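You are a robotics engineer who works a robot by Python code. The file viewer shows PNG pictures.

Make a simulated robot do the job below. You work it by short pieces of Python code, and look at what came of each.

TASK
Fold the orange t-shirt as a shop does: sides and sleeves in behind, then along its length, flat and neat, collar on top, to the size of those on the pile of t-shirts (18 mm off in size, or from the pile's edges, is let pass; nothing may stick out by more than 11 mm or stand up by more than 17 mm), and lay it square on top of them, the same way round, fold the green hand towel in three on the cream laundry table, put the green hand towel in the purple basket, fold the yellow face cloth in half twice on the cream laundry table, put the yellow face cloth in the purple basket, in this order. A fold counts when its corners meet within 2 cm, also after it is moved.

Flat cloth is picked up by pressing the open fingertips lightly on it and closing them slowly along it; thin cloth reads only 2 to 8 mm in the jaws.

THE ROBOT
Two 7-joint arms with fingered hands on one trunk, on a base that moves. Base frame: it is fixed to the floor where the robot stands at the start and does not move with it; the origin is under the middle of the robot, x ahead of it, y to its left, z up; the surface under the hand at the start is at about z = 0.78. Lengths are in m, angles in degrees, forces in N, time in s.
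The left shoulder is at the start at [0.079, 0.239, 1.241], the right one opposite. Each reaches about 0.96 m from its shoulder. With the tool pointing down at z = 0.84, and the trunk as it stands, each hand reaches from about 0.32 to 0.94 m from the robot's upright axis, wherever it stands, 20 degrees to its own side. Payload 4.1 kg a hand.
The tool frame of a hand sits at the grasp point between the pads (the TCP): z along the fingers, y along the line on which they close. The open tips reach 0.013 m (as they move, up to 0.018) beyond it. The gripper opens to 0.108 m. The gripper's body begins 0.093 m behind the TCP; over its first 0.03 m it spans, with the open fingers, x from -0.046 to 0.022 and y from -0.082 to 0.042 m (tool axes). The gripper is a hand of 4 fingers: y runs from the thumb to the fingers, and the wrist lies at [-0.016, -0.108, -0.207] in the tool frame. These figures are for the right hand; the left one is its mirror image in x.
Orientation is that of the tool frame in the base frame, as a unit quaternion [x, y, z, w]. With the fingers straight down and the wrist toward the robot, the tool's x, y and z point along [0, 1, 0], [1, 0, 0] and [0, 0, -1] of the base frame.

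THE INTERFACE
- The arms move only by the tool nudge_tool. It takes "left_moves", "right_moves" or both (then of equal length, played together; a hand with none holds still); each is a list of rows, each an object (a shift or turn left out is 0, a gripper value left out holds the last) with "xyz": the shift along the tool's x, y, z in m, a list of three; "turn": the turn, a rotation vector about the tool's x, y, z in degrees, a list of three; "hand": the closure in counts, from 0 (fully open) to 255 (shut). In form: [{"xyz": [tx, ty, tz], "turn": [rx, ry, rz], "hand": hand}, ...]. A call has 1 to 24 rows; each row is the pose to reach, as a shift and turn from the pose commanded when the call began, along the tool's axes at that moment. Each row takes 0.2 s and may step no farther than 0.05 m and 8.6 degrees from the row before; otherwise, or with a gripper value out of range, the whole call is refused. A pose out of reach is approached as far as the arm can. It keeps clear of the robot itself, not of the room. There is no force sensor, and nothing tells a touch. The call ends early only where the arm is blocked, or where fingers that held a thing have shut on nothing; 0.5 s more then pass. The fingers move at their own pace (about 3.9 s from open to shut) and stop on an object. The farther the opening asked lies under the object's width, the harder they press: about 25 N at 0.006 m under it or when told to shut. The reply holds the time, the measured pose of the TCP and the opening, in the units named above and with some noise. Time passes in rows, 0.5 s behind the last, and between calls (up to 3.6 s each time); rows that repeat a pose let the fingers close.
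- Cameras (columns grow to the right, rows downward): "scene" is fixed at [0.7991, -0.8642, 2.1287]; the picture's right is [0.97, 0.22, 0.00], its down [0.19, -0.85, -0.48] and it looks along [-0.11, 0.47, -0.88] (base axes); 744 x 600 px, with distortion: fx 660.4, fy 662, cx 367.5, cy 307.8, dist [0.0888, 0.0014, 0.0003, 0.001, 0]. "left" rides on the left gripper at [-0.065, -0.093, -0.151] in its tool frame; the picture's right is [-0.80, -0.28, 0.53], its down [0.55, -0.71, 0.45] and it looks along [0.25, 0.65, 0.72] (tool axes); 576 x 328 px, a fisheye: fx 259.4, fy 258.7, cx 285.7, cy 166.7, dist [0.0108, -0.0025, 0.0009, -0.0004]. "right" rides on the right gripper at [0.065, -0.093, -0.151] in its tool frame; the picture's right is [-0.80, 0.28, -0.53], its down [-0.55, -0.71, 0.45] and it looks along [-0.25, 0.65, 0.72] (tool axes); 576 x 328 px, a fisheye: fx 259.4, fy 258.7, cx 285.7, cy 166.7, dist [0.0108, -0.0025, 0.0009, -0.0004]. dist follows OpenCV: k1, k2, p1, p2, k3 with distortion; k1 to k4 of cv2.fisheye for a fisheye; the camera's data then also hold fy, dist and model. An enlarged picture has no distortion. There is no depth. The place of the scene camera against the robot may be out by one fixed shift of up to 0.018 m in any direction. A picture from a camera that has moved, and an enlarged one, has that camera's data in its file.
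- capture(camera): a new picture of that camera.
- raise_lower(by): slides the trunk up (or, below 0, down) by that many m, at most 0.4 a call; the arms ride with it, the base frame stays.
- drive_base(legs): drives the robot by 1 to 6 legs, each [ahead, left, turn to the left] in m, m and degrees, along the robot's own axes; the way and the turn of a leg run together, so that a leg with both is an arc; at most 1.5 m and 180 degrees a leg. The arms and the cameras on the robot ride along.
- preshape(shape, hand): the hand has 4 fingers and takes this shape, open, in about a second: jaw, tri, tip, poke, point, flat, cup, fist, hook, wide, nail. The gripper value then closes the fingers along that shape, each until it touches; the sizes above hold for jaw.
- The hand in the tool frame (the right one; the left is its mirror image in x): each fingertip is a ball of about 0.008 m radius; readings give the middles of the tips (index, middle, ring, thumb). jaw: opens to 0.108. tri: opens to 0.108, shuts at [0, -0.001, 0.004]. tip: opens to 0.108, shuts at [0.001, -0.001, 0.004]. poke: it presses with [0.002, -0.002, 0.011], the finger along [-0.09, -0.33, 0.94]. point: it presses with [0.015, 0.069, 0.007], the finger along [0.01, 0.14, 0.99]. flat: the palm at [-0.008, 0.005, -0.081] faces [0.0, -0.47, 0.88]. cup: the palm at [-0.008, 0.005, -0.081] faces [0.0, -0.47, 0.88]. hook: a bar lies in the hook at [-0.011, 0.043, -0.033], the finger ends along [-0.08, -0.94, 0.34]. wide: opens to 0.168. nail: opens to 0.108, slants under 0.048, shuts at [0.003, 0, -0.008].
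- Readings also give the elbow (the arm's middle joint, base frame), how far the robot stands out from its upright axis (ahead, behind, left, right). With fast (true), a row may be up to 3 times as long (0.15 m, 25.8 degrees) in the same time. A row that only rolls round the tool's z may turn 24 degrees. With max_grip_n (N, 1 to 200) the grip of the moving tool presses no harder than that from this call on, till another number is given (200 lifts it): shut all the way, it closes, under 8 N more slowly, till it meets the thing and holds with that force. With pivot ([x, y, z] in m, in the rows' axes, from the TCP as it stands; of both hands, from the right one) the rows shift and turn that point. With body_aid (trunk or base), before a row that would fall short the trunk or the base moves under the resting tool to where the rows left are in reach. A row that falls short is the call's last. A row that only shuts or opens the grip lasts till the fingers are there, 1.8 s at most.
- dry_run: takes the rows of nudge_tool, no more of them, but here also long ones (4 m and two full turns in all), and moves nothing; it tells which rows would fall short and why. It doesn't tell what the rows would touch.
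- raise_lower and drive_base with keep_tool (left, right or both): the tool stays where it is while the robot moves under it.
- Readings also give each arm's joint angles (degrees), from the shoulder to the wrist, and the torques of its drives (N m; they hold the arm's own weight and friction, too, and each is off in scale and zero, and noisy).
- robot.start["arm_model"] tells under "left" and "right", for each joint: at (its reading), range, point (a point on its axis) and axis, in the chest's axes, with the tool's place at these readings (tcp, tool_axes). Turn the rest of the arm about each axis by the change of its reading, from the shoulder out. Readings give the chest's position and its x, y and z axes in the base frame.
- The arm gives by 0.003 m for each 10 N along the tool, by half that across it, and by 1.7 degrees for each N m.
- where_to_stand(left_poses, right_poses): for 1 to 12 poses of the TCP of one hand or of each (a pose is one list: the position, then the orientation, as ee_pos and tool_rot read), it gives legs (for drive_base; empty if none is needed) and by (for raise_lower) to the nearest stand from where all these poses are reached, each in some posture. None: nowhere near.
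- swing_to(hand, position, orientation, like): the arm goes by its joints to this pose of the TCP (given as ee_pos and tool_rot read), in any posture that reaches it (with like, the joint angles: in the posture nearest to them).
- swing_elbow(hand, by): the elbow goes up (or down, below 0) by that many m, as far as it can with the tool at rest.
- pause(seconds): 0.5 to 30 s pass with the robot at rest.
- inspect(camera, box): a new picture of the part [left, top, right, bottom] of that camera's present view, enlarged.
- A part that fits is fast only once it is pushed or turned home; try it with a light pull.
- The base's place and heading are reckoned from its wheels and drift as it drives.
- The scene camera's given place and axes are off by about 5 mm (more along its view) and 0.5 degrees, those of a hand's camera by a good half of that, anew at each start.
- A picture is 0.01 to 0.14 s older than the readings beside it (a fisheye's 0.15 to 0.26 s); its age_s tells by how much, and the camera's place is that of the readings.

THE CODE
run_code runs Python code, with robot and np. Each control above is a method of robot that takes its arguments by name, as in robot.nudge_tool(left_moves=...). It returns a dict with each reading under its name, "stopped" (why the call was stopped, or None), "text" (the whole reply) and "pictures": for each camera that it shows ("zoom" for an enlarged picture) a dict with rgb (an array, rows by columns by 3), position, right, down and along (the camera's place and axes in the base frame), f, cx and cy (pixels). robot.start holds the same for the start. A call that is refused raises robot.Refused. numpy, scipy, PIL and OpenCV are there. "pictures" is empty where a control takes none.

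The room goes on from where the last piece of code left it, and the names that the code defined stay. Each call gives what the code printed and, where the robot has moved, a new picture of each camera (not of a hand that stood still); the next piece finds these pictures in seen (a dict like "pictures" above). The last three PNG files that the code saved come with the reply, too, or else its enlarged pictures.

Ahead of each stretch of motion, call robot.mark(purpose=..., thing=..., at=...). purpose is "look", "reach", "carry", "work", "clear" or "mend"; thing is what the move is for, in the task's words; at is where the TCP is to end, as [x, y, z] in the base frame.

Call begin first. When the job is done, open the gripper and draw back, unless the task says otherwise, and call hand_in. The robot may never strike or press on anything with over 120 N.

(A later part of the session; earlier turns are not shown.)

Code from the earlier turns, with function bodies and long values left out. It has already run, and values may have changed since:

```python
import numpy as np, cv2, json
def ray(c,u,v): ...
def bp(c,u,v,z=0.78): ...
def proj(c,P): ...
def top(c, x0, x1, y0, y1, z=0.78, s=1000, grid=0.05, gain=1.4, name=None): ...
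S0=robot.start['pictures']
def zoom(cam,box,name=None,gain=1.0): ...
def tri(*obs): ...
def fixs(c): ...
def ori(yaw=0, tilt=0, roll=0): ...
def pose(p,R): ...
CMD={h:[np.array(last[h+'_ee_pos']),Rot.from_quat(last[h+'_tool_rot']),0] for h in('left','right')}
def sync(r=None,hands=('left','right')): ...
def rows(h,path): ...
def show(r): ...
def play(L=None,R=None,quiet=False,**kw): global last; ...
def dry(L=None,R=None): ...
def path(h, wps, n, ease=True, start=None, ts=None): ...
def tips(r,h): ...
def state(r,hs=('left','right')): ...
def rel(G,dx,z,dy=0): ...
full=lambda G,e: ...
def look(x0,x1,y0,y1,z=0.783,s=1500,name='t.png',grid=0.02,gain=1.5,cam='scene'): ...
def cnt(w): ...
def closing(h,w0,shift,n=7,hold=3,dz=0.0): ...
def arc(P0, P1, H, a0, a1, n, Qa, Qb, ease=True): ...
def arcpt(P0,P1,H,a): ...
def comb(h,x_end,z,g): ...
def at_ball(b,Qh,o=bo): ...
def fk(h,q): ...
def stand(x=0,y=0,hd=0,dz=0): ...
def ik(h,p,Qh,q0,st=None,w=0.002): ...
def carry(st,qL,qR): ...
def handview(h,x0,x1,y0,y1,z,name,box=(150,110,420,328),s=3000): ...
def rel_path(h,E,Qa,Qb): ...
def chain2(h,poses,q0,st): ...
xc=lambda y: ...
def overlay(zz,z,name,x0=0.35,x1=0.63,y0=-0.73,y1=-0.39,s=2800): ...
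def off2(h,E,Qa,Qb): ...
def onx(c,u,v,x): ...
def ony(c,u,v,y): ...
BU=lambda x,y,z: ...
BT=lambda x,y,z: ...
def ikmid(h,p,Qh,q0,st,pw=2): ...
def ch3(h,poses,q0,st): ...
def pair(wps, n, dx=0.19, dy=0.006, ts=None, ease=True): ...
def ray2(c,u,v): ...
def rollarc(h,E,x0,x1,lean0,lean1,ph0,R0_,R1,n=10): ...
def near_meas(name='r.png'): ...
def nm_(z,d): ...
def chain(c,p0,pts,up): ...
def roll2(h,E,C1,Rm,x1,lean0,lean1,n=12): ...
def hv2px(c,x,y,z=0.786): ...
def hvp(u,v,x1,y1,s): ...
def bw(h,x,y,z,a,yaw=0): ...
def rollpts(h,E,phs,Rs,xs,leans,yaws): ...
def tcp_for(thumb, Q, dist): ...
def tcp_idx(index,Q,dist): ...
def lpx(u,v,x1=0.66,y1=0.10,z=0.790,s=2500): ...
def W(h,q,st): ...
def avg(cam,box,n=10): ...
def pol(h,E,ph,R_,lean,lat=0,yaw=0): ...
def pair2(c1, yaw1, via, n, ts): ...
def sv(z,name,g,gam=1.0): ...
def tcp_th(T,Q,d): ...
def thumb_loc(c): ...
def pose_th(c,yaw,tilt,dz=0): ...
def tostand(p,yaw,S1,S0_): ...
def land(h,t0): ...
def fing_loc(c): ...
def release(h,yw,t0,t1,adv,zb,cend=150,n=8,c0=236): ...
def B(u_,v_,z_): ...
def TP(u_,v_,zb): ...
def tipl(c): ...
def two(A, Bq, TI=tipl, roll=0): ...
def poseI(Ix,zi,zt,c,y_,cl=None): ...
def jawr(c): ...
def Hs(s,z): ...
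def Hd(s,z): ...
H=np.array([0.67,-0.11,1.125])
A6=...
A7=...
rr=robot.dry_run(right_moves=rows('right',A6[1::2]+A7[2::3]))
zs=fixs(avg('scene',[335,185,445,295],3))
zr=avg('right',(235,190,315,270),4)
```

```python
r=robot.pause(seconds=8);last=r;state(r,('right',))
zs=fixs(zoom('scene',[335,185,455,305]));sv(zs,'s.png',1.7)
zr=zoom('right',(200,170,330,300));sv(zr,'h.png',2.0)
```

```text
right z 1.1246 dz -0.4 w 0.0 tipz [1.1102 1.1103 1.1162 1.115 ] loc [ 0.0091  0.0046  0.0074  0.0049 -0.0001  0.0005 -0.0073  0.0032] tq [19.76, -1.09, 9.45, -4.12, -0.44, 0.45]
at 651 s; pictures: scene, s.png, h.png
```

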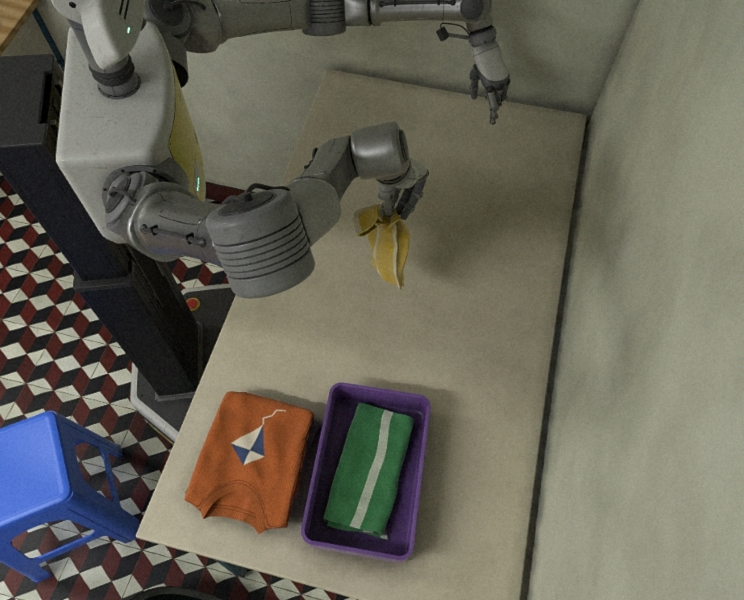

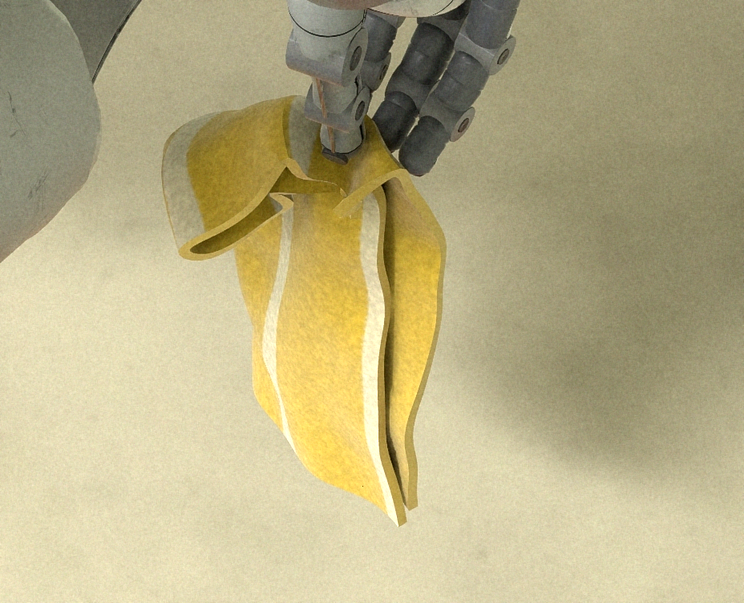

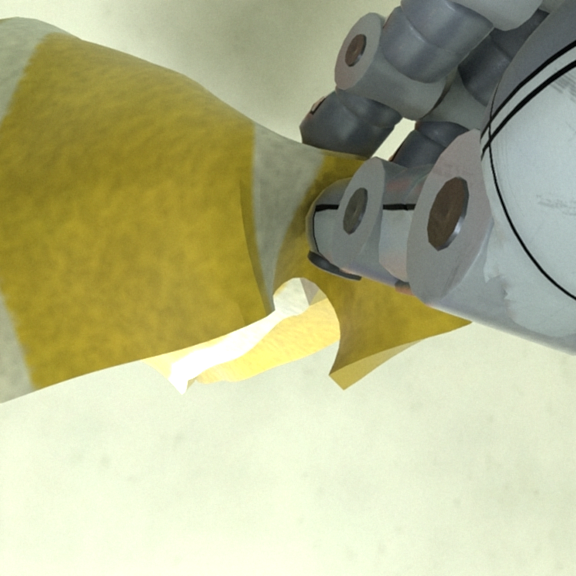

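```python
import linecache
print(ori.__code__.co_filename, two.__code__.co_filename)
ks=[k for k in linecache.cache if k.startswith(ori.__code__.co_filename[:4])]
print(len(ks),ks[:3],ks[-3:])
hits=[k for k in ks if len(linecache.cache[k])>2 and 'yellow' in ''.join(linecache.cache[k][2])]
print(len(hits),hits[:20])
```

```text
code6 code290
335 ['code0', 'code1', 'code2'] ['code332', 'code333', 'code334']
47 ['code70', 'code251', 'code252', 'code255', 'code256', 'code257', 'code259', 'code261', 'code262', 'code264', 'code266', 'code267', 'code268', 'code270', 'code272', 'code274', 'code275', 'code276', 'code278', 'code279']
at 651 s; pictures: none, as the robot has not moved
```

```python
uD=np.array([np.cos(np.radians(47)),np.sin(np.radians(47)),0])
A7=path('right',[(Hd(0.015,1.03),ori(58,-6),None),(Hd(0.065,0.985),ori(56,-6),None),(Hd(0.125,0.94),ori(56,-8),None),(Hd(0.19,0.88),ori(56,-12),None),(Hd(0.26,0.818),ori(56,-18),None)],20,ts=[0.22,0.39,0.58,0.79,1])
pe=A7[-1][0];Qe=A7[-1][1]
Rl=[(pe+0.004*(i+1)*uD,Qe,255-22*(i+1)) for i in range(4)]+[(pe+0.02*uD+[0,0,0.012],Qe,168),(pe+0.018*uD+[0,0,0.035],ori(57,-14),168),(pe+0.004*uD+[0,0,0.06],ori(60,-9),168)]
rr=robot.dry_run(right_moves=rows('right',A7[1::2]+Rl));print(rr['text'])
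if 'every row' in rr['text']:
    robot.mark(purpose='mend',thing='yellow face cloth',at=[float(a) for a in pe])
    r=play(R=A7,quiet=True)
    robot.mark(purpose='clear',thing='yellow face cloth',at=[float(a) for a in Rl[-1][0]])
    r=play(R=Rl,quiet=True);state(r,('right',));print(r['right_joint angles'],r['right_elbow'])
    zz=look(0.58,0.94,-0.20,0.16,z=0.785,s=2400,name='t.png',gain=1.4)
    zl=zoom('left',(300,0,480,130));sv(zl,'l.png',1.6)
```

```text
every row is in reach
right fingertips at the last pose, as now bent (base frame): [[0.847, 0.095, 0.871], [0.862, 0.086, 0.871], [0.874, 0.07, 0.877], [0.846, 0.078, 0.875]]
  right z 0.8778 dz -0.2 w 0.0349 tipz [0.8606 0.8612 0.8662 0.8707] loc [ 0.0261  0.005   0.0258  0.0047  0.0268 -0.0004 -0.0262  0.0033] tq [33.38, 9.03, 9.15, -3.99, -0.29, 0.34]
[97.0, 29.5, -123.2, 83.2, 83.2, -20.1, 44.2] [0.688, -0.231, 1.308]
at 658 s; pictures: scene, right, t.png, l.png
```

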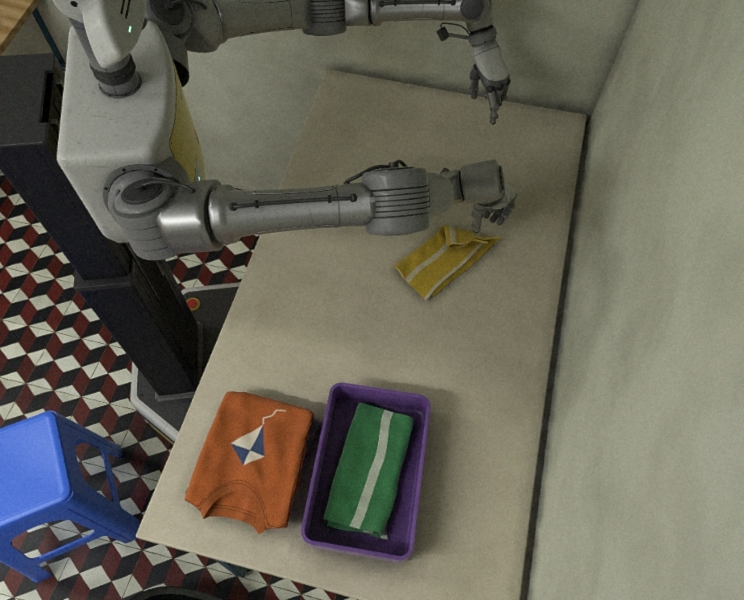

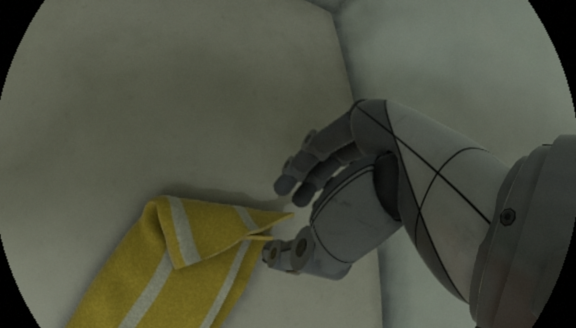

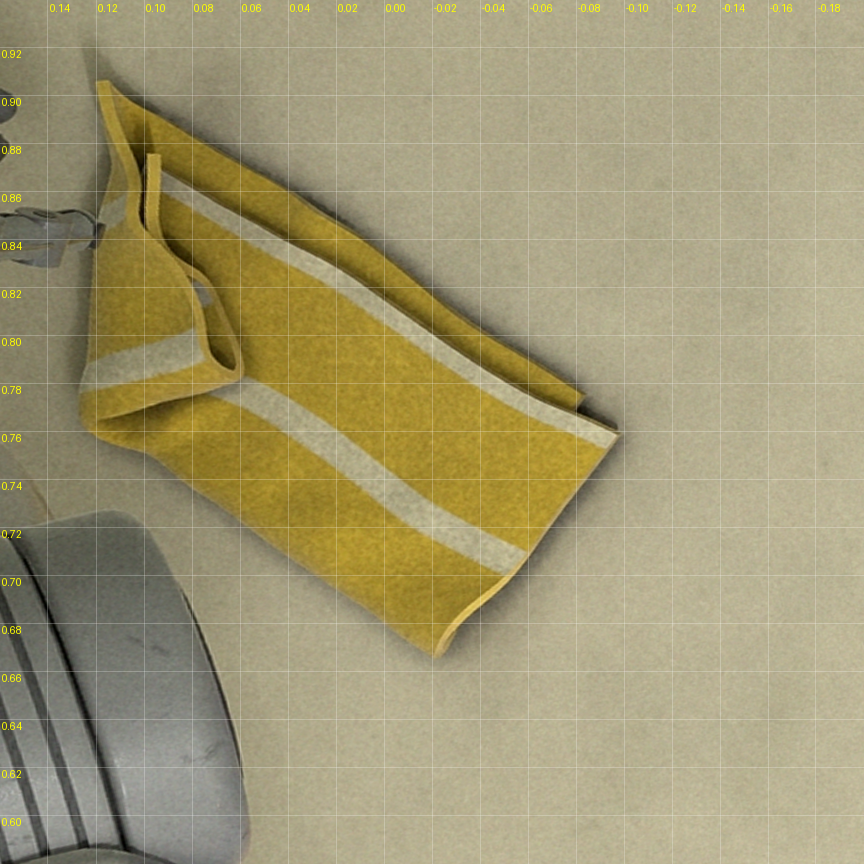

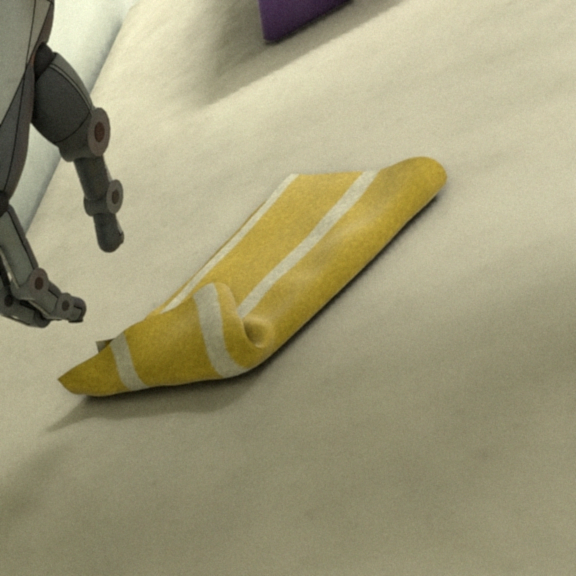

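```python
zr=avg('right',(205,165,315,275),6);sv(zr,'h.png',2.4)
uv=proj(fixs(S0['scene']),[[0.87,0.09,0.79]])[0]
zs=fixs(avg('scene',[uv[0]-28,uv[1]-25,uv[0]+28,uv[1]+25],6));sv(zs,'s.png',2.0)
uv=proj(zl if 0 else robot.capture(camera='left')['pictures']['left'],[[0.87,0.10,0.795]])[0]
zl=avg('left',[uv[0]-28,uv[1]-28,uv[0]+28,uv[1]+28],6);sv(zl,'l.png',1.9)
```

```text
at 658 s; pictures: h.png, s.png, l.png
```

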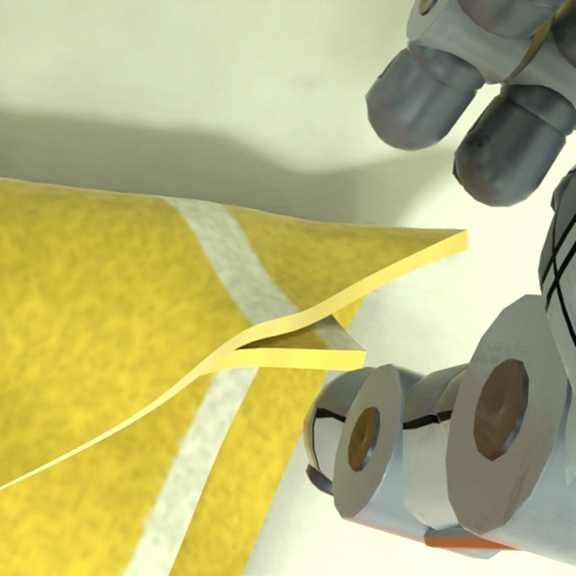

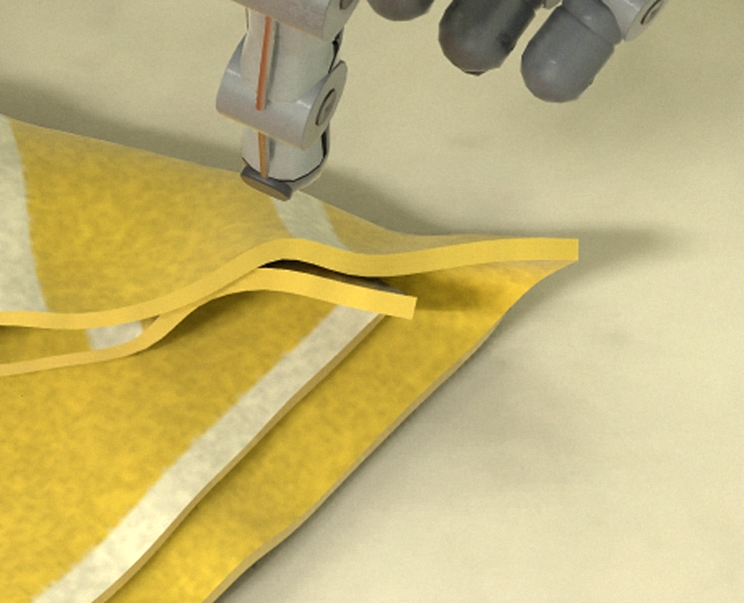

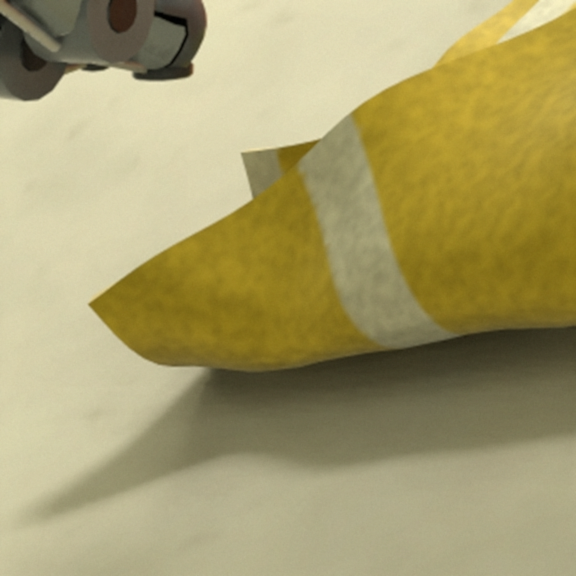

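```python
print('T_R',tri((zr,467,240),(zs,578,250),(zl,90,304)))
print('B_R',tri((zr,365,359),(zs,415,308),(zl,243,153)))
print('T stripe top',tri((zr,292,320),(zs,345,260),(zl,300,163)))
print('T free edge',[np.round(bp(zs,*p,z=0.783),4) for p in((210,600),(300,525),(400,425),(480,345),(520,295))])
print('B free edge',[np.round(bp(zs,*p,z=0.788),4) for p in((100,600),(200,495),(300,395),(380,315))])
print('base',[np.round(bp(zl,*p,z=0.785),4) for p in((215,370),(300,365),(400,347))])
```

```text
T_R (array([0.905 , 0.0995, 0.8072]), array([0.0012, 0.0009, 0.0006]))
B_R (array([0.8749, 0.0746, 0.8132]), array([0.0008, 0.0006, 0.0007]))
T stripe top (array([0.8601, 0.0828, 0.8134]), array([0.0012, 0.0008, 0.0015]))
T free edge [array([0.8463, 0.0181, 0.783 ]), array([0.8612, 0.0397, 0.783 ]), array([0.8774, 0.0679, 0.783 ]), array([0.8905, 0.0907, 0.783 ]), array([0.8968, 0.1047, 0.783 ])]
B free edge [array([0.8249, 0.01  , 0.788 ]), array([0.8405, 0.0389, 0.788 ]), array([0.8565, 0.0671, 0.788 ]), array([0.8695, 0.0899, 0.788 ])]
base [array([0.8866, 0.1016, 0.785 ]), array([0.8674, 0.1054, 0.785 ]), array([0.8469, 0.1064, 0.785 ])]
at 658 s; pictures: none, as the robot has not moved
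```

```python
Qg=ori(86,1.7,-6);cg=190
tb=np.array([0.8885,0.0770,0.7962])
pg=tb-Qg.apply(thumb_loc(cg));print(pg,pg+Qg.apply([0.009,0.0215,0.004]),pg+Qg.apply([-0.01,0.0215,0.004]))
A1=path('right',[(pg+[-0.003,0,0.045],Qg,cg)],7)
rr=robot.dry_run(right_moves=rows('right',A1+[(pg,Qg,cg)]));print(rr['text'])
if 'every row' in rr['text']:
    robot.mark(purpose='mend',thing='yellow face cloth',at=[float(a) for a in pg])
    r=play(R=A1+[(pg+[0,0,0.032],Qg,cg)],quiet=True);state(r,('right',));print(r['right_joint angles'],r['right_elbow']);print(tips(r,'right'))
    zr=avg('right',(215,150,335,270),3);sv(zr,'h.png',2.2)
    uv=proj(fixs(S0['scene']),[[0.88,0.10,0.81]])[0]
    zs=fixs(avg('scene',[uv[0]-28,uv[1]-25,uv[0]+28,uv[1]+25],3));sv(zs,'s.png',2.0)
    uv=proj(robot.capture(camera='left')['pictures']['left'],[[0.88,0.10,0.805]])[0]
    zl=avg('left',[uv[0]-28,uv[1]-28,uv[0]+28,uv[1]+28],3);sv(zl,'l.png',1.9)
```

```text
[0.8887 0.0992 0.7995] [0.8816 0.1214 0.7952] [0.9004 0.12   0.7972]
every row is in reach
right fingertips at the last pose, as now bent (base frame): [[0.883, 0.127, 0.793], [0.901, 0.125, 0.796], [0.918, 0.125, 0.802], [0.89, 0.074, 0.795]]
  right z 0.8308 dz -0.7 w 0.0282 tipz [0.8183 0.8208 0.8267 0.819 ] loc [ 0.0206  0.0042  0.0221  0.0036  0.0218 -0.0005 -0.0217  0.0034] tq [34.67, 7.81, 10.3, -1.8, -0.31, 0.78]
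[79.1, 29.6, -98.2, 67.1, 104.1, -23.5, -23.1] [0.692, -0.261, 1.2]
[[0.8831 0.1216 0.8263]
 [0.9012 0.1218 0.8288]
 [0.9176 0.1202 0.8347]
 [0.8896 0.0787 0.827 ]]
at 661 s; pictures: scene, right, h.png, s.png, l.png
```

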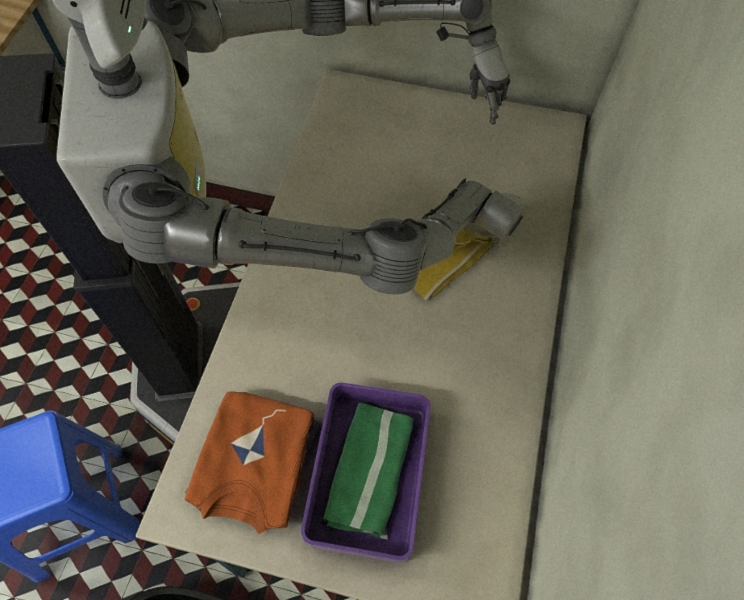

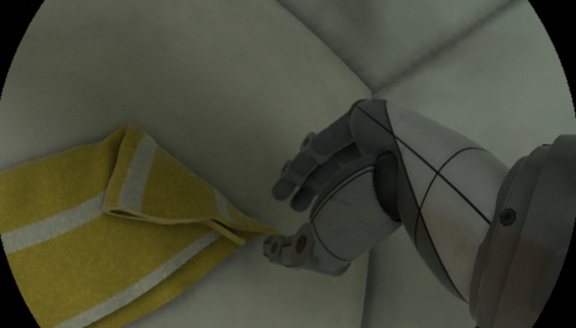

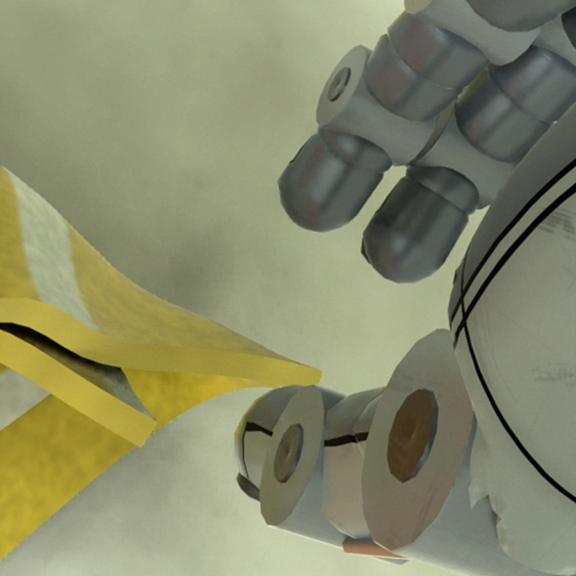

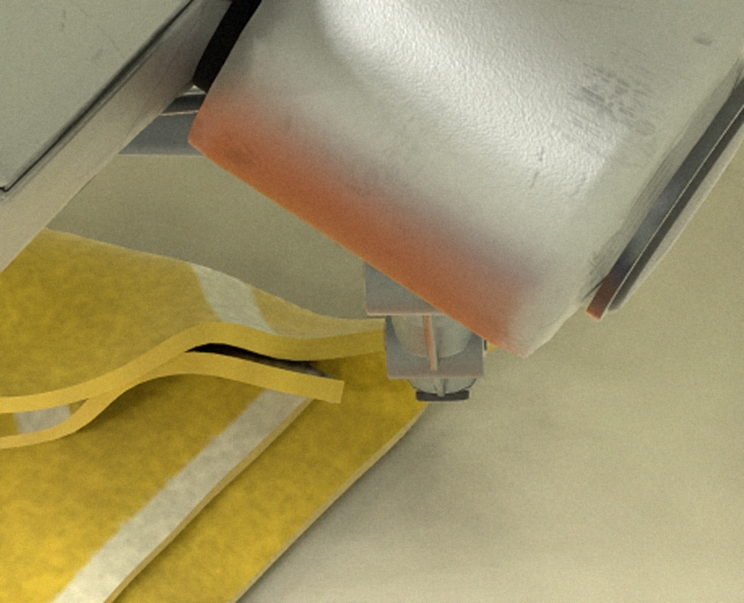

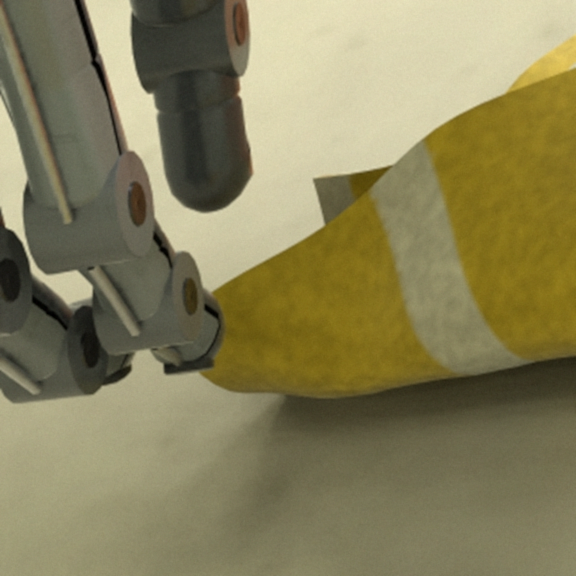

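```python
pg=pg+[-0.003,-0.001,0]
D=[(pg+[0,0,dz],Qg,None) for dz in(0.018,0.007,0.001,0)]
C=[(pg,Qg,c) for c in(204,218,232,246,255,255,255)]
r=play(R=D+C,quiet=True,max_grip_n=14);state(r,('right',))
U=path('right',[(pg+[-0.012,-0.008,0.045],Qg,None)],4)
r=play(R=U,quiet=True);state(r,('right',))
zr=zoom('right',(180,150,330,300));sv(zr,'h.png',2.2)
uv=proj(robot.capture(camera='left')['pictures']['left'],[[0.86,0.09,0.82]])[0]
zl=zoom('left',[uv[0]-45,max(0,uv[1]-45),uv[0]+45,uv[1]+45]);sv(zl,'l.png',1.9)
```

```text
right z 0.7985 dz -1.0 w 0.0051 tipz [0.7859 0.7881 0.7933 0.7875] loc [ 0.0103  0.004   0.0095  0.0036  0.0048  0.0002 -0.0061  0.0027] tq [33.96, 8.14, 10.2, -1.52, -0.22, 0.79]
  right z 0.8441 dz -0.4 w 0.0048 tipz [0.8315 0.8332 0.8389 0.8341] loc [ 0.0103  0.004   0.0088  0.0043  0.0048  0.0002 -0.0065  0.0018] tq [33.21, 7.86, 10.8, -2.48, -0.23, 0.78]
at 667 s; pictures: scene, right, h.png, l.png
```

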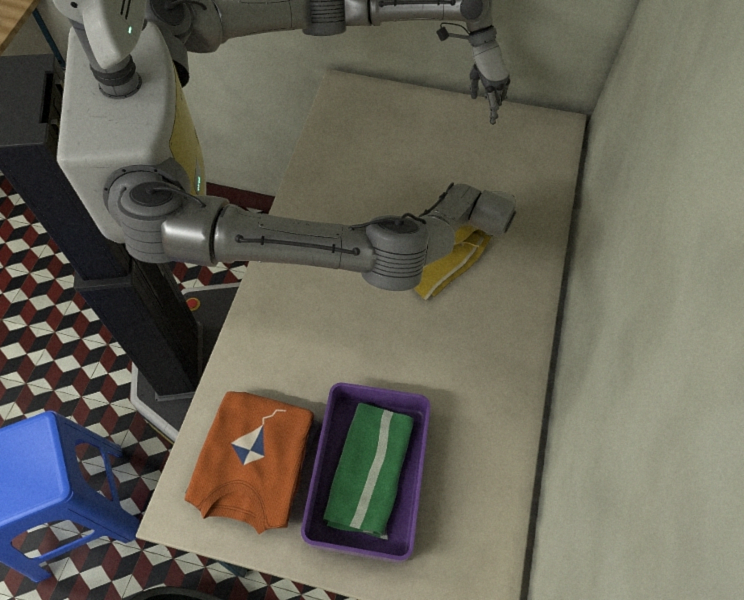

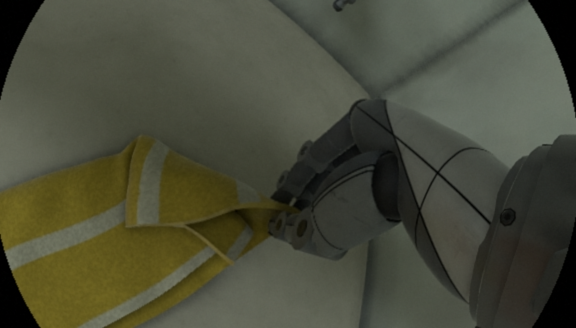

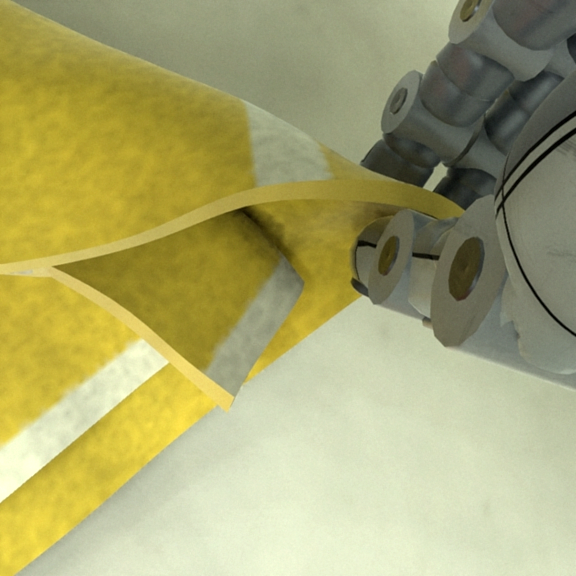

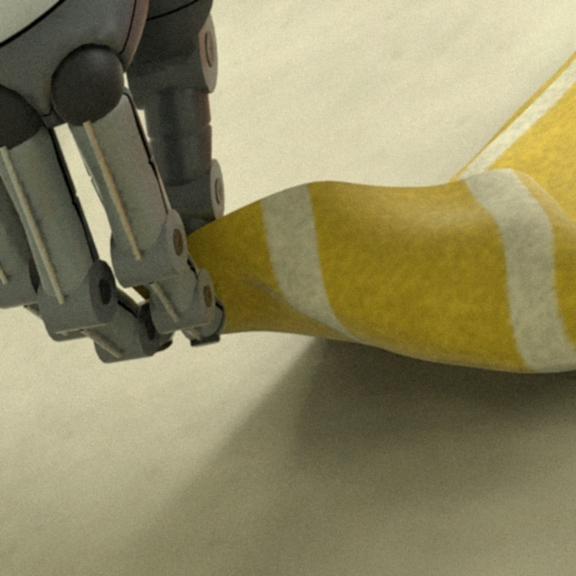

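```python
H=np.array([0.675,-0.115,1.145])
A6=path('right',[(np.array([0.825,0.04,0.98]),ori(80,-2,-3),None),(np.array([0.76,-0.03,1.11]),ori(72,-8),None),(H,ori(66,-12),None)],15,ts=[0.33,0.7,1])
rr=robot.dry_run(right_moves=rows('right',A6));print(rr['text'])
if 'every row' in rr['text']:
    robot.mark(purpose='mend',thing='yellow face cloth',at=[float(a) for a in H])
    r=play(R=A6,quiet=True);state(r,('right',));print(r['right_joint angles'],r['right_elbow'])
    zl=zoom('left',(380,0,576,130));sv(zl,'l.png',1.6)
    zr=zoom('right',(110,130,308,328));sv(zr,'h.png',1.8)
    zs=fixs(zoom('scene',[325,180,465,330]));sv(zs,'s.png',1.5)
```

```text
every row is in reach
right fingertips at the last pose, as now bent (base frame): [[0.671, -0.102, 1.138], [0.687, -0.111, 1.138], [0.702, -0.12, 1.143], [0.671, -0.12, 1.144]]
  right z 1.1452 dz 0.2 w 0.0042 tipz [1.1308 1.1312 1.1361 1.1358] loc [ 0.0098  0.0045  0.0088  0.0043  0.0048  0.0002 -0.0053  0.0025] tq [18.7, -2.46, 9.86, -4.56, -0.41, 0.37]
[132.2, 73.6, -121.8, 137.3, 98.0, -39.1, 35.0] [0.567, -0.486, 1.503]
at 672 s; pictures: scene, right, l.png, h.png, s.png
```

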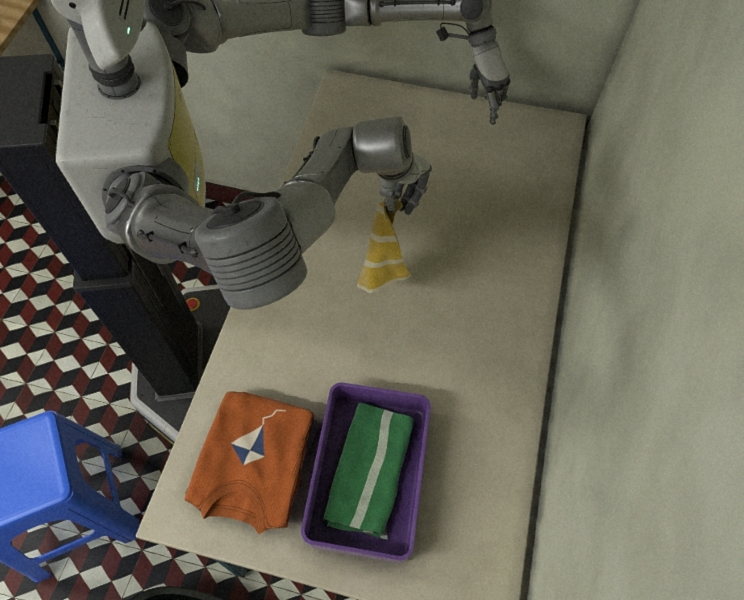

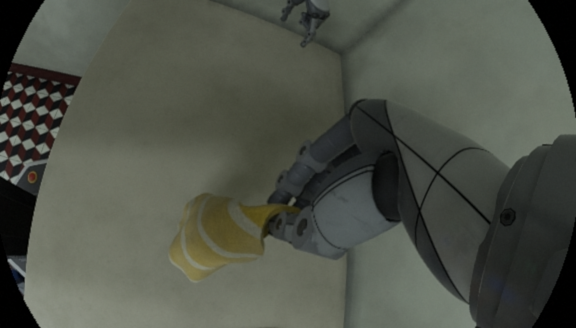

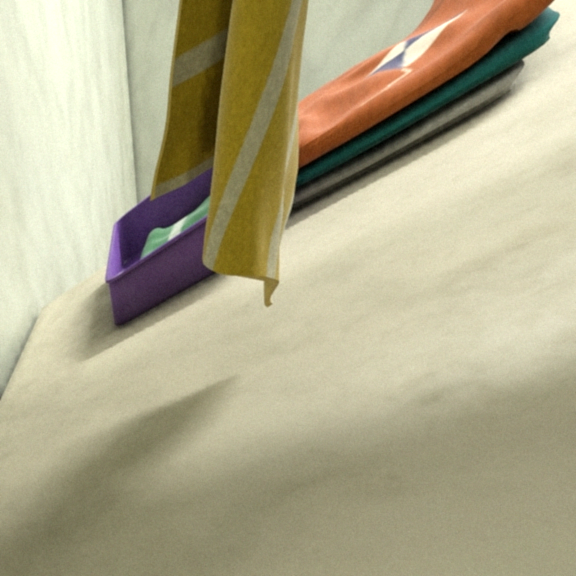

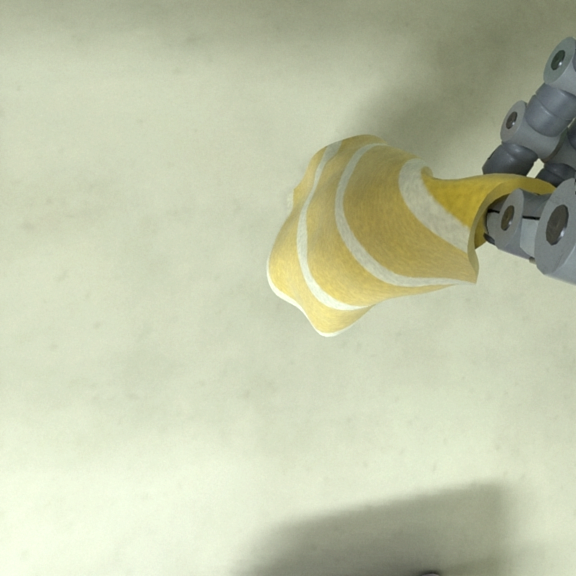

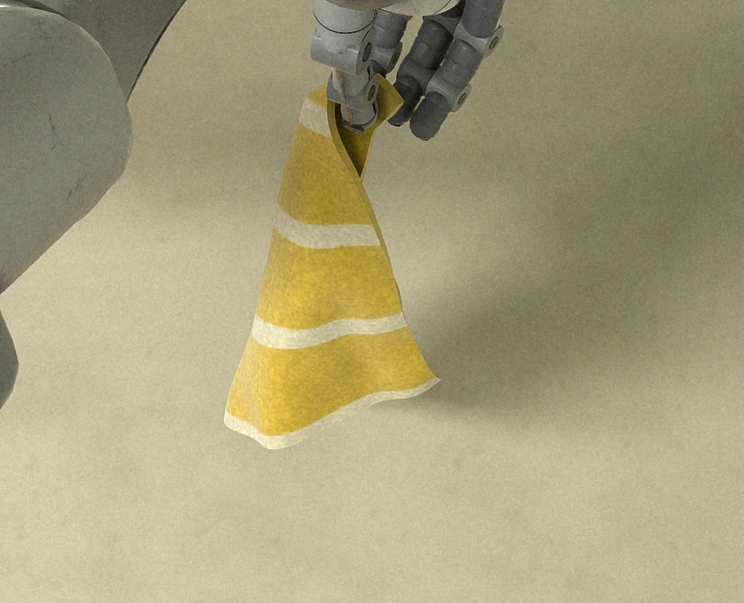

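```python
print('B_R',tri((zs,438,380),(zl,153,197)))
for p in((212,270),(270,305),(278,280),(205,255)):
    o,d=ray(zl,*p);print(p,[np.round(o+d*(yy-o[1])/d[1],3) for yy in(-0.05,-0.09,-0.13)])
for p in((225,420),(275,448),(360,400)):
    print(p,[np.round(bp(zs,*p,z=z),3) for z in(0.83,0.86,0.89)])
zl2=avg('left',(420,0,500,80),4);sv(zl2,'l.png',2.0)
zr=avg('right',(155,175,275,295),3);sv(zr,'h.png',1.7)
```

```text
B_R (array([ 0.7232, -0.1414,  0.9548]), array([0.0003, 0.0003]))
(212, 270) [array([ 0.674, -0.05 ,  0.9  ]), array([ 0.673, -0.09 ,  0.885]), array([ 0.672, -0.13 ,  0.871])]
(270, 305) [array([ 0.628, -0.05 ,  0.847]), array([ 0.623, -0.09 ,  0.829]), array([ 0.618, -0.13 ,  0.81 ])]
(278, 280) [array([ 0.626, -0.05 ,  0.865]), array([ 0.62 , -0.09 ,  0.848]), array([ 0.615, -0.13 ,  0.831])]
(205, 255) [array([ 0.68 , -0.05 ,  0.914]), array([ 0.679, -0.09 ,  0.901]), array([ 0.679, -0.13 ,  0.888])]
(225, 420) [array([ 0.603, -0.117,  0.83 ]), array([ 0.607, -0.134,  0.86 ]), array([ 0.611, -0.152,  0.89 ])]
(275, 448) [array([ 0.634, -0.129,  0.83 ]), array([ 0.638, -0.146,  0.86 ]), array([ 0.642, -0.163,  0.89 ])]
(360, 400) [array([ 0.674, -0.087,  0.83 ]), array([ 0.677, -0.105,  0.86 ]), array([ 0.68 , -0.123,  0.89 ])]
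at 676 s; pictures: l.png, h.png
```

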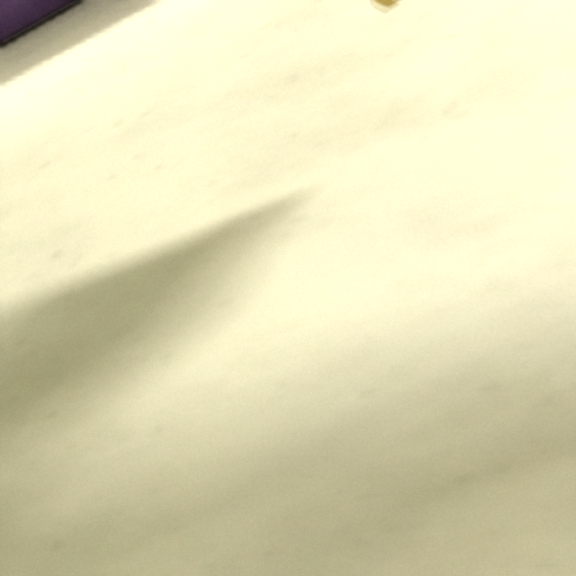

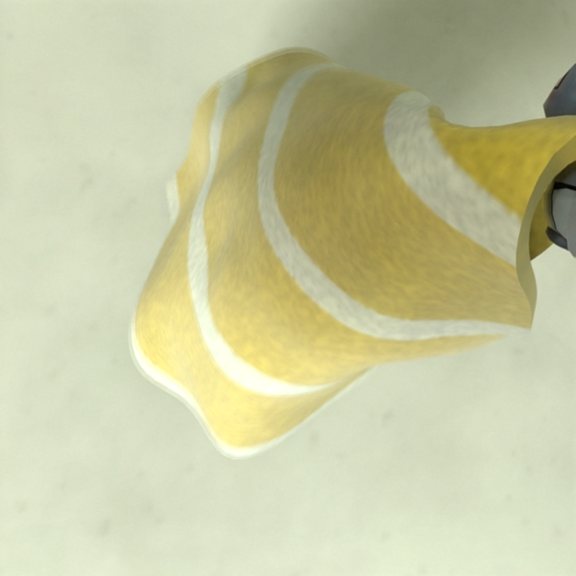

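```python
H=np.array([0.885,-0.015,1.14])
A6=path('right',[(H,ori(28,-4),None)],10)
uD=np.array([np.cos(np.radians(155)),np.sin(np.radians(155)),0])
A7=path('right',[(Hd(0.045,1.085),ori(28,-2),None),(Hd(0.12,1.03),ori(28,0),None),(Hd(0.21,0.95),ori(28,2),None),(Hd(0.30,0.86),ori(28,2),None),(Hd(0.35,0.812),ori(28,2),None)],20,start=(H,ori(28,-4),255),ts=[0.16,0.36,0.61,0.86,1])
rr=robot.dry_run(right_moves=rows('right',A6[1::2]+A7[1::2]));print(rr['text'])
if 'every row' in rr['text']:
    robot.mark(purpose='mend',thing='yellow face cloth',at=[float(a) for a in A7[-1][0]])
    r=play(R=A6,quiet=True);state(r,('right',));print(r['right_joint angles'],r['right_elbow'])
    zl=zoom('left',(270,0,400,130));sv(zl,'l.png',1.8)
    zr=zoom('right',(110,130,308,328));sv(zr,'h.png',1.8)
    uv=proj(fixs(S0['scene']),[H-[0,0,0.15]])[0]
    zs=fixs(zoom('scene',[uv[0]-70,uv[1]-70,uv[0]+70,uv[1]+70]));sv(zs,'s.png',1.6)
```

```text
every row is in reach
right fingertips at the last pose, as now bent (base frame): [[0.573, 0.146, 0.807], [0.581, 0.129, 0.807], [0.585, 0.112, 0.811], [0.563, 0.132, 0.808]]
  right z 1.139 dz -1.0 w 0.0042 tipz [1.1258 1.1261 1.1306 1.1289] loc [ 0.0098  0.0045  0.0088  0.0043  0.0048  0.0002 -0.0053  0.0025] tq [28.81, 4.49, 9.71, -5.86, -0.51, 0.23]
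[122.7, 50.7, -124.7, 102.1, 88.1, -37.9, 69.0] [0.63, -0.342, 1.486]
at 682 s; pictures: scene, right, l.png, h.png, s.png
```

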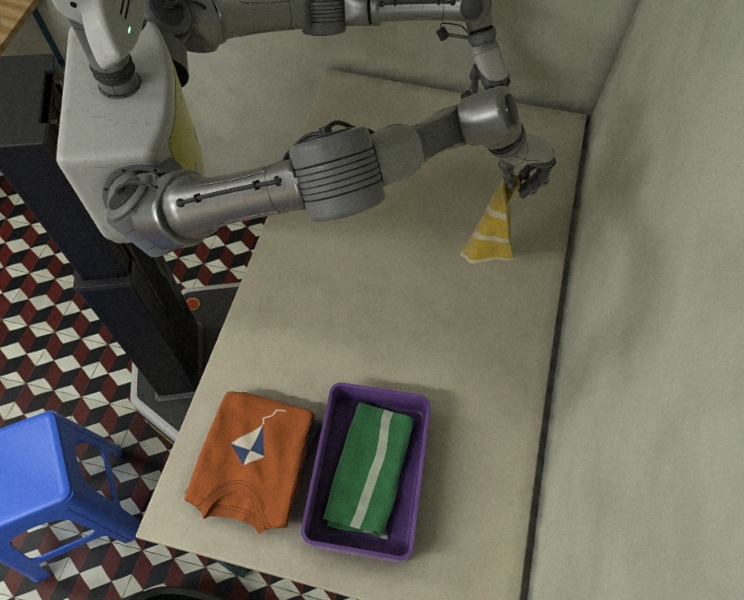

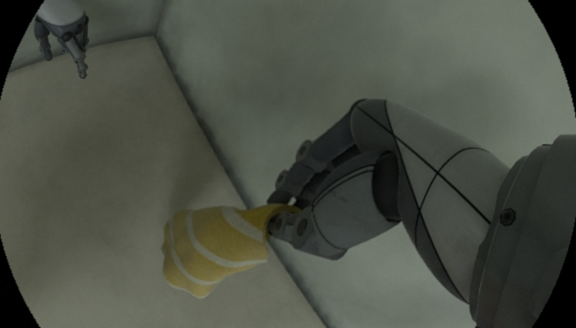

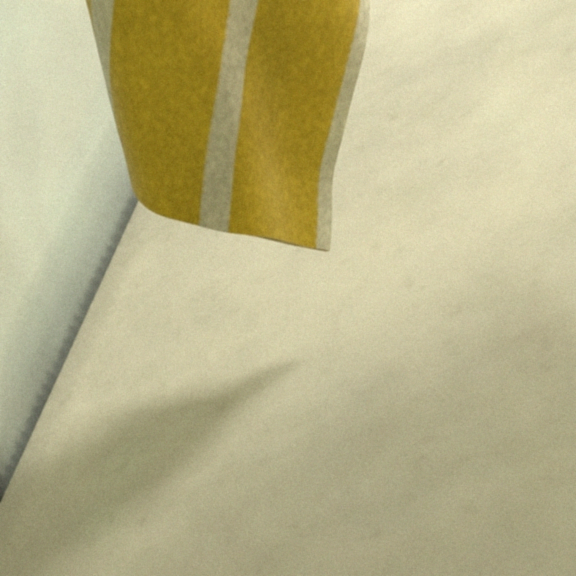

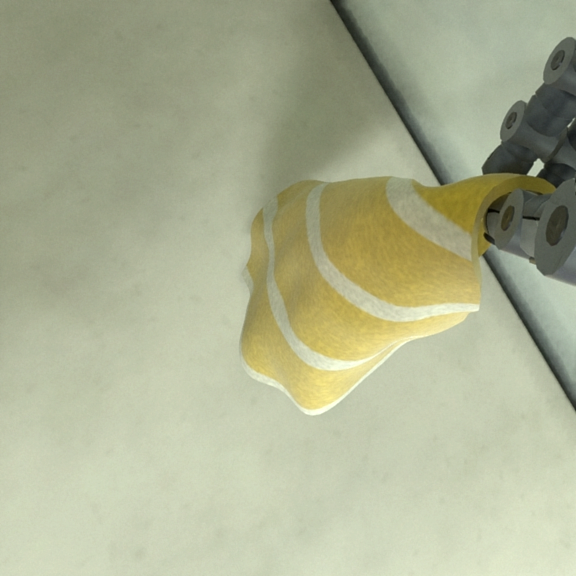

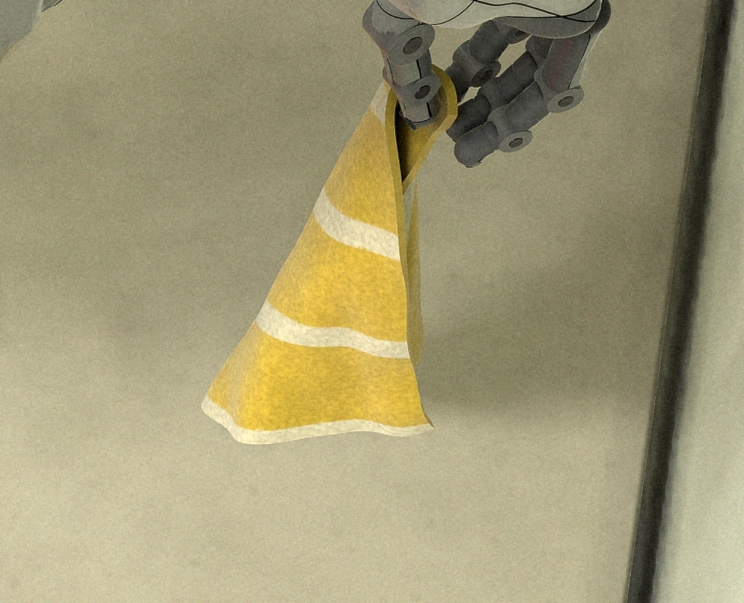

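```python
uD=np.array([np.cos(np.radians(168)),np.sin(np.radians(168)),0])
A7=path('right',[(Hd(0.04,1.085),ori(28,-2),None),(Hd(0.11,1.025),ori(28,0),None),(Hd(0.195,0.945),ori(28,2),None),(Hd(0.28,0.858),ori(28,2),None),(Hd(0.325,0.812),ori(28,2),None)],20,ts=[0.16,0.36,0.61,0.86,1])
rr=robot.dry_run(right_moves=rows('right',A7));print(rr['text'])
if 'every row' in rr['text']:
    robot.mark(purpose='mend',thing='yellow face cloth',at=[float(a) for a in A7[-1][0]])
    r=play(R=A7,quiet=True);state(r,('right',));print(r['right_joint angles'],r['right_elbow'])
    zz=look(0.52,0.94,-0.22,0.22,z=0.785,s=2000,name='t.png',gain=1.4)
    zl=zoom('left',(320,0,520,160));sv(zl,'l.png',1.6)
```

```text
every row is in reach
right fingertips at the last pose, as now bent (base frame): [[0.572, 0.066, 0.807], [0.58, 0.049, 0.807], [0.585, 0.032, 0.811], [0.562, 0.051, 0.809]]
  right z 0.8109 dz -1.1 w 0.0038 tipz [0.7987 0.7989 0.8028 0.8004] loc [ 0.0098  0.0045  0.0088  0.0043  0.0039  0.0003 -0.0062  0.0023] tq [24.31, 4.74, 9.09, 2.52, -0.57, -0.98]
[83.4, 21.5, -123.5, 124.5, 19.6, -80.9, 138.5] [0.68, -0.21, 1.2]
at 690 s; pictures: scene, right, t.png, l.png
```

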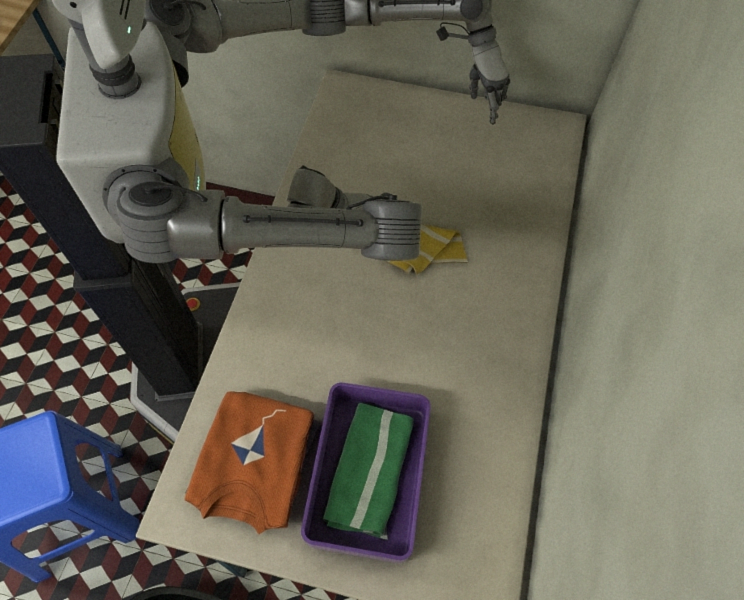

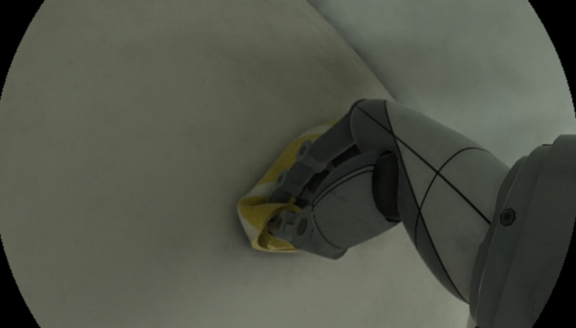

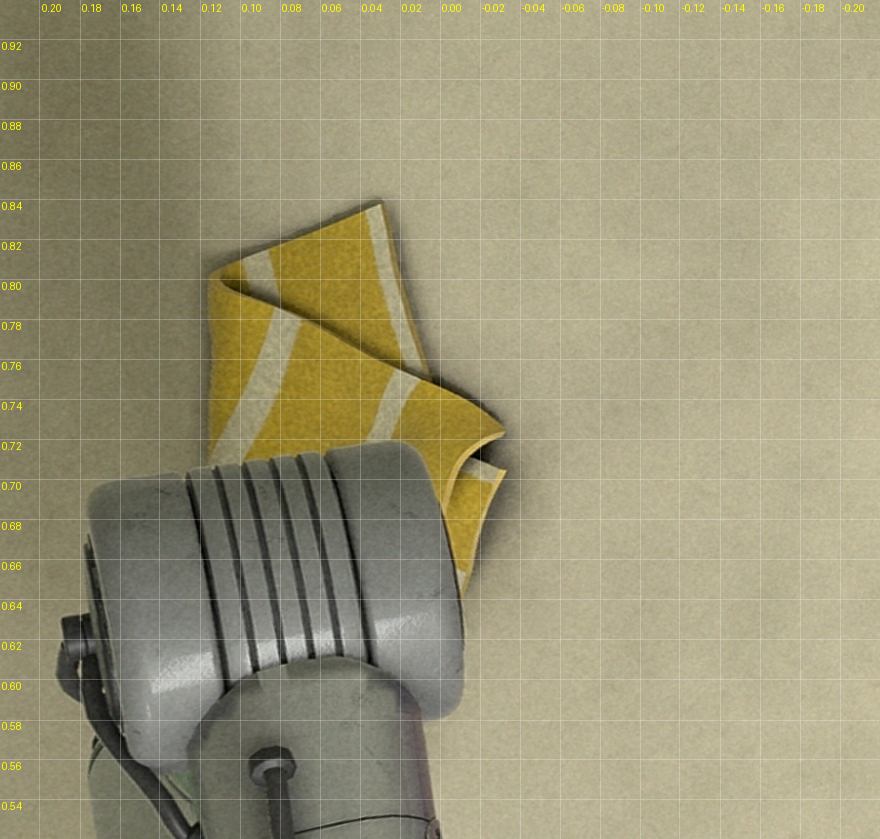

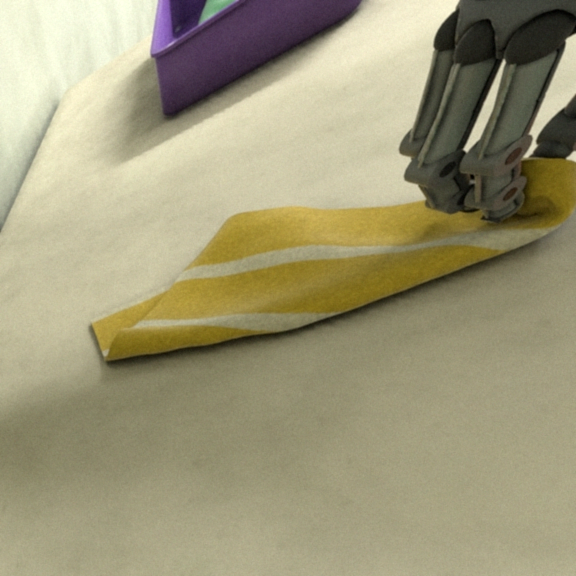

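```python
robot.mark(purpose='mend',thing='yellow face cloth',at=[float(a) for a in CMD['right'][0]])
r=robot.swing_elbow(hand='right',by=-0.2);last=r;print(r['stopped'],r['right_joint angles'],r['right_elbow'],r['right_ee_pos'],r['right_grip_width'])
zz=look(0.52,0.88,-0.14,0.18,z=0.785,s=2600,name='t.png',gain=1.4)
uv=proj(fixs(S0['scene']),[[0.70,-0.01,0.79]])[0]
zs=fixs(avg('scene',[uv[0]-35,uv[1]-30,uv[0]+35,uv[1]+30],5));sv(zs,'s.png',1.8)
zr=avg('right',(220,100,360,290),3);sv(zr,'h.png',2.2)
```

```text
None [47.8, 25.7, -91.2, 121.9, 6.0, -94.8, 98.6] [0.613, -0.323, 1.008] [0.5669, 0.0536, 0.8106] 0.0038
at 692 s; pictures: scene, t.png, s.png, h.png
```

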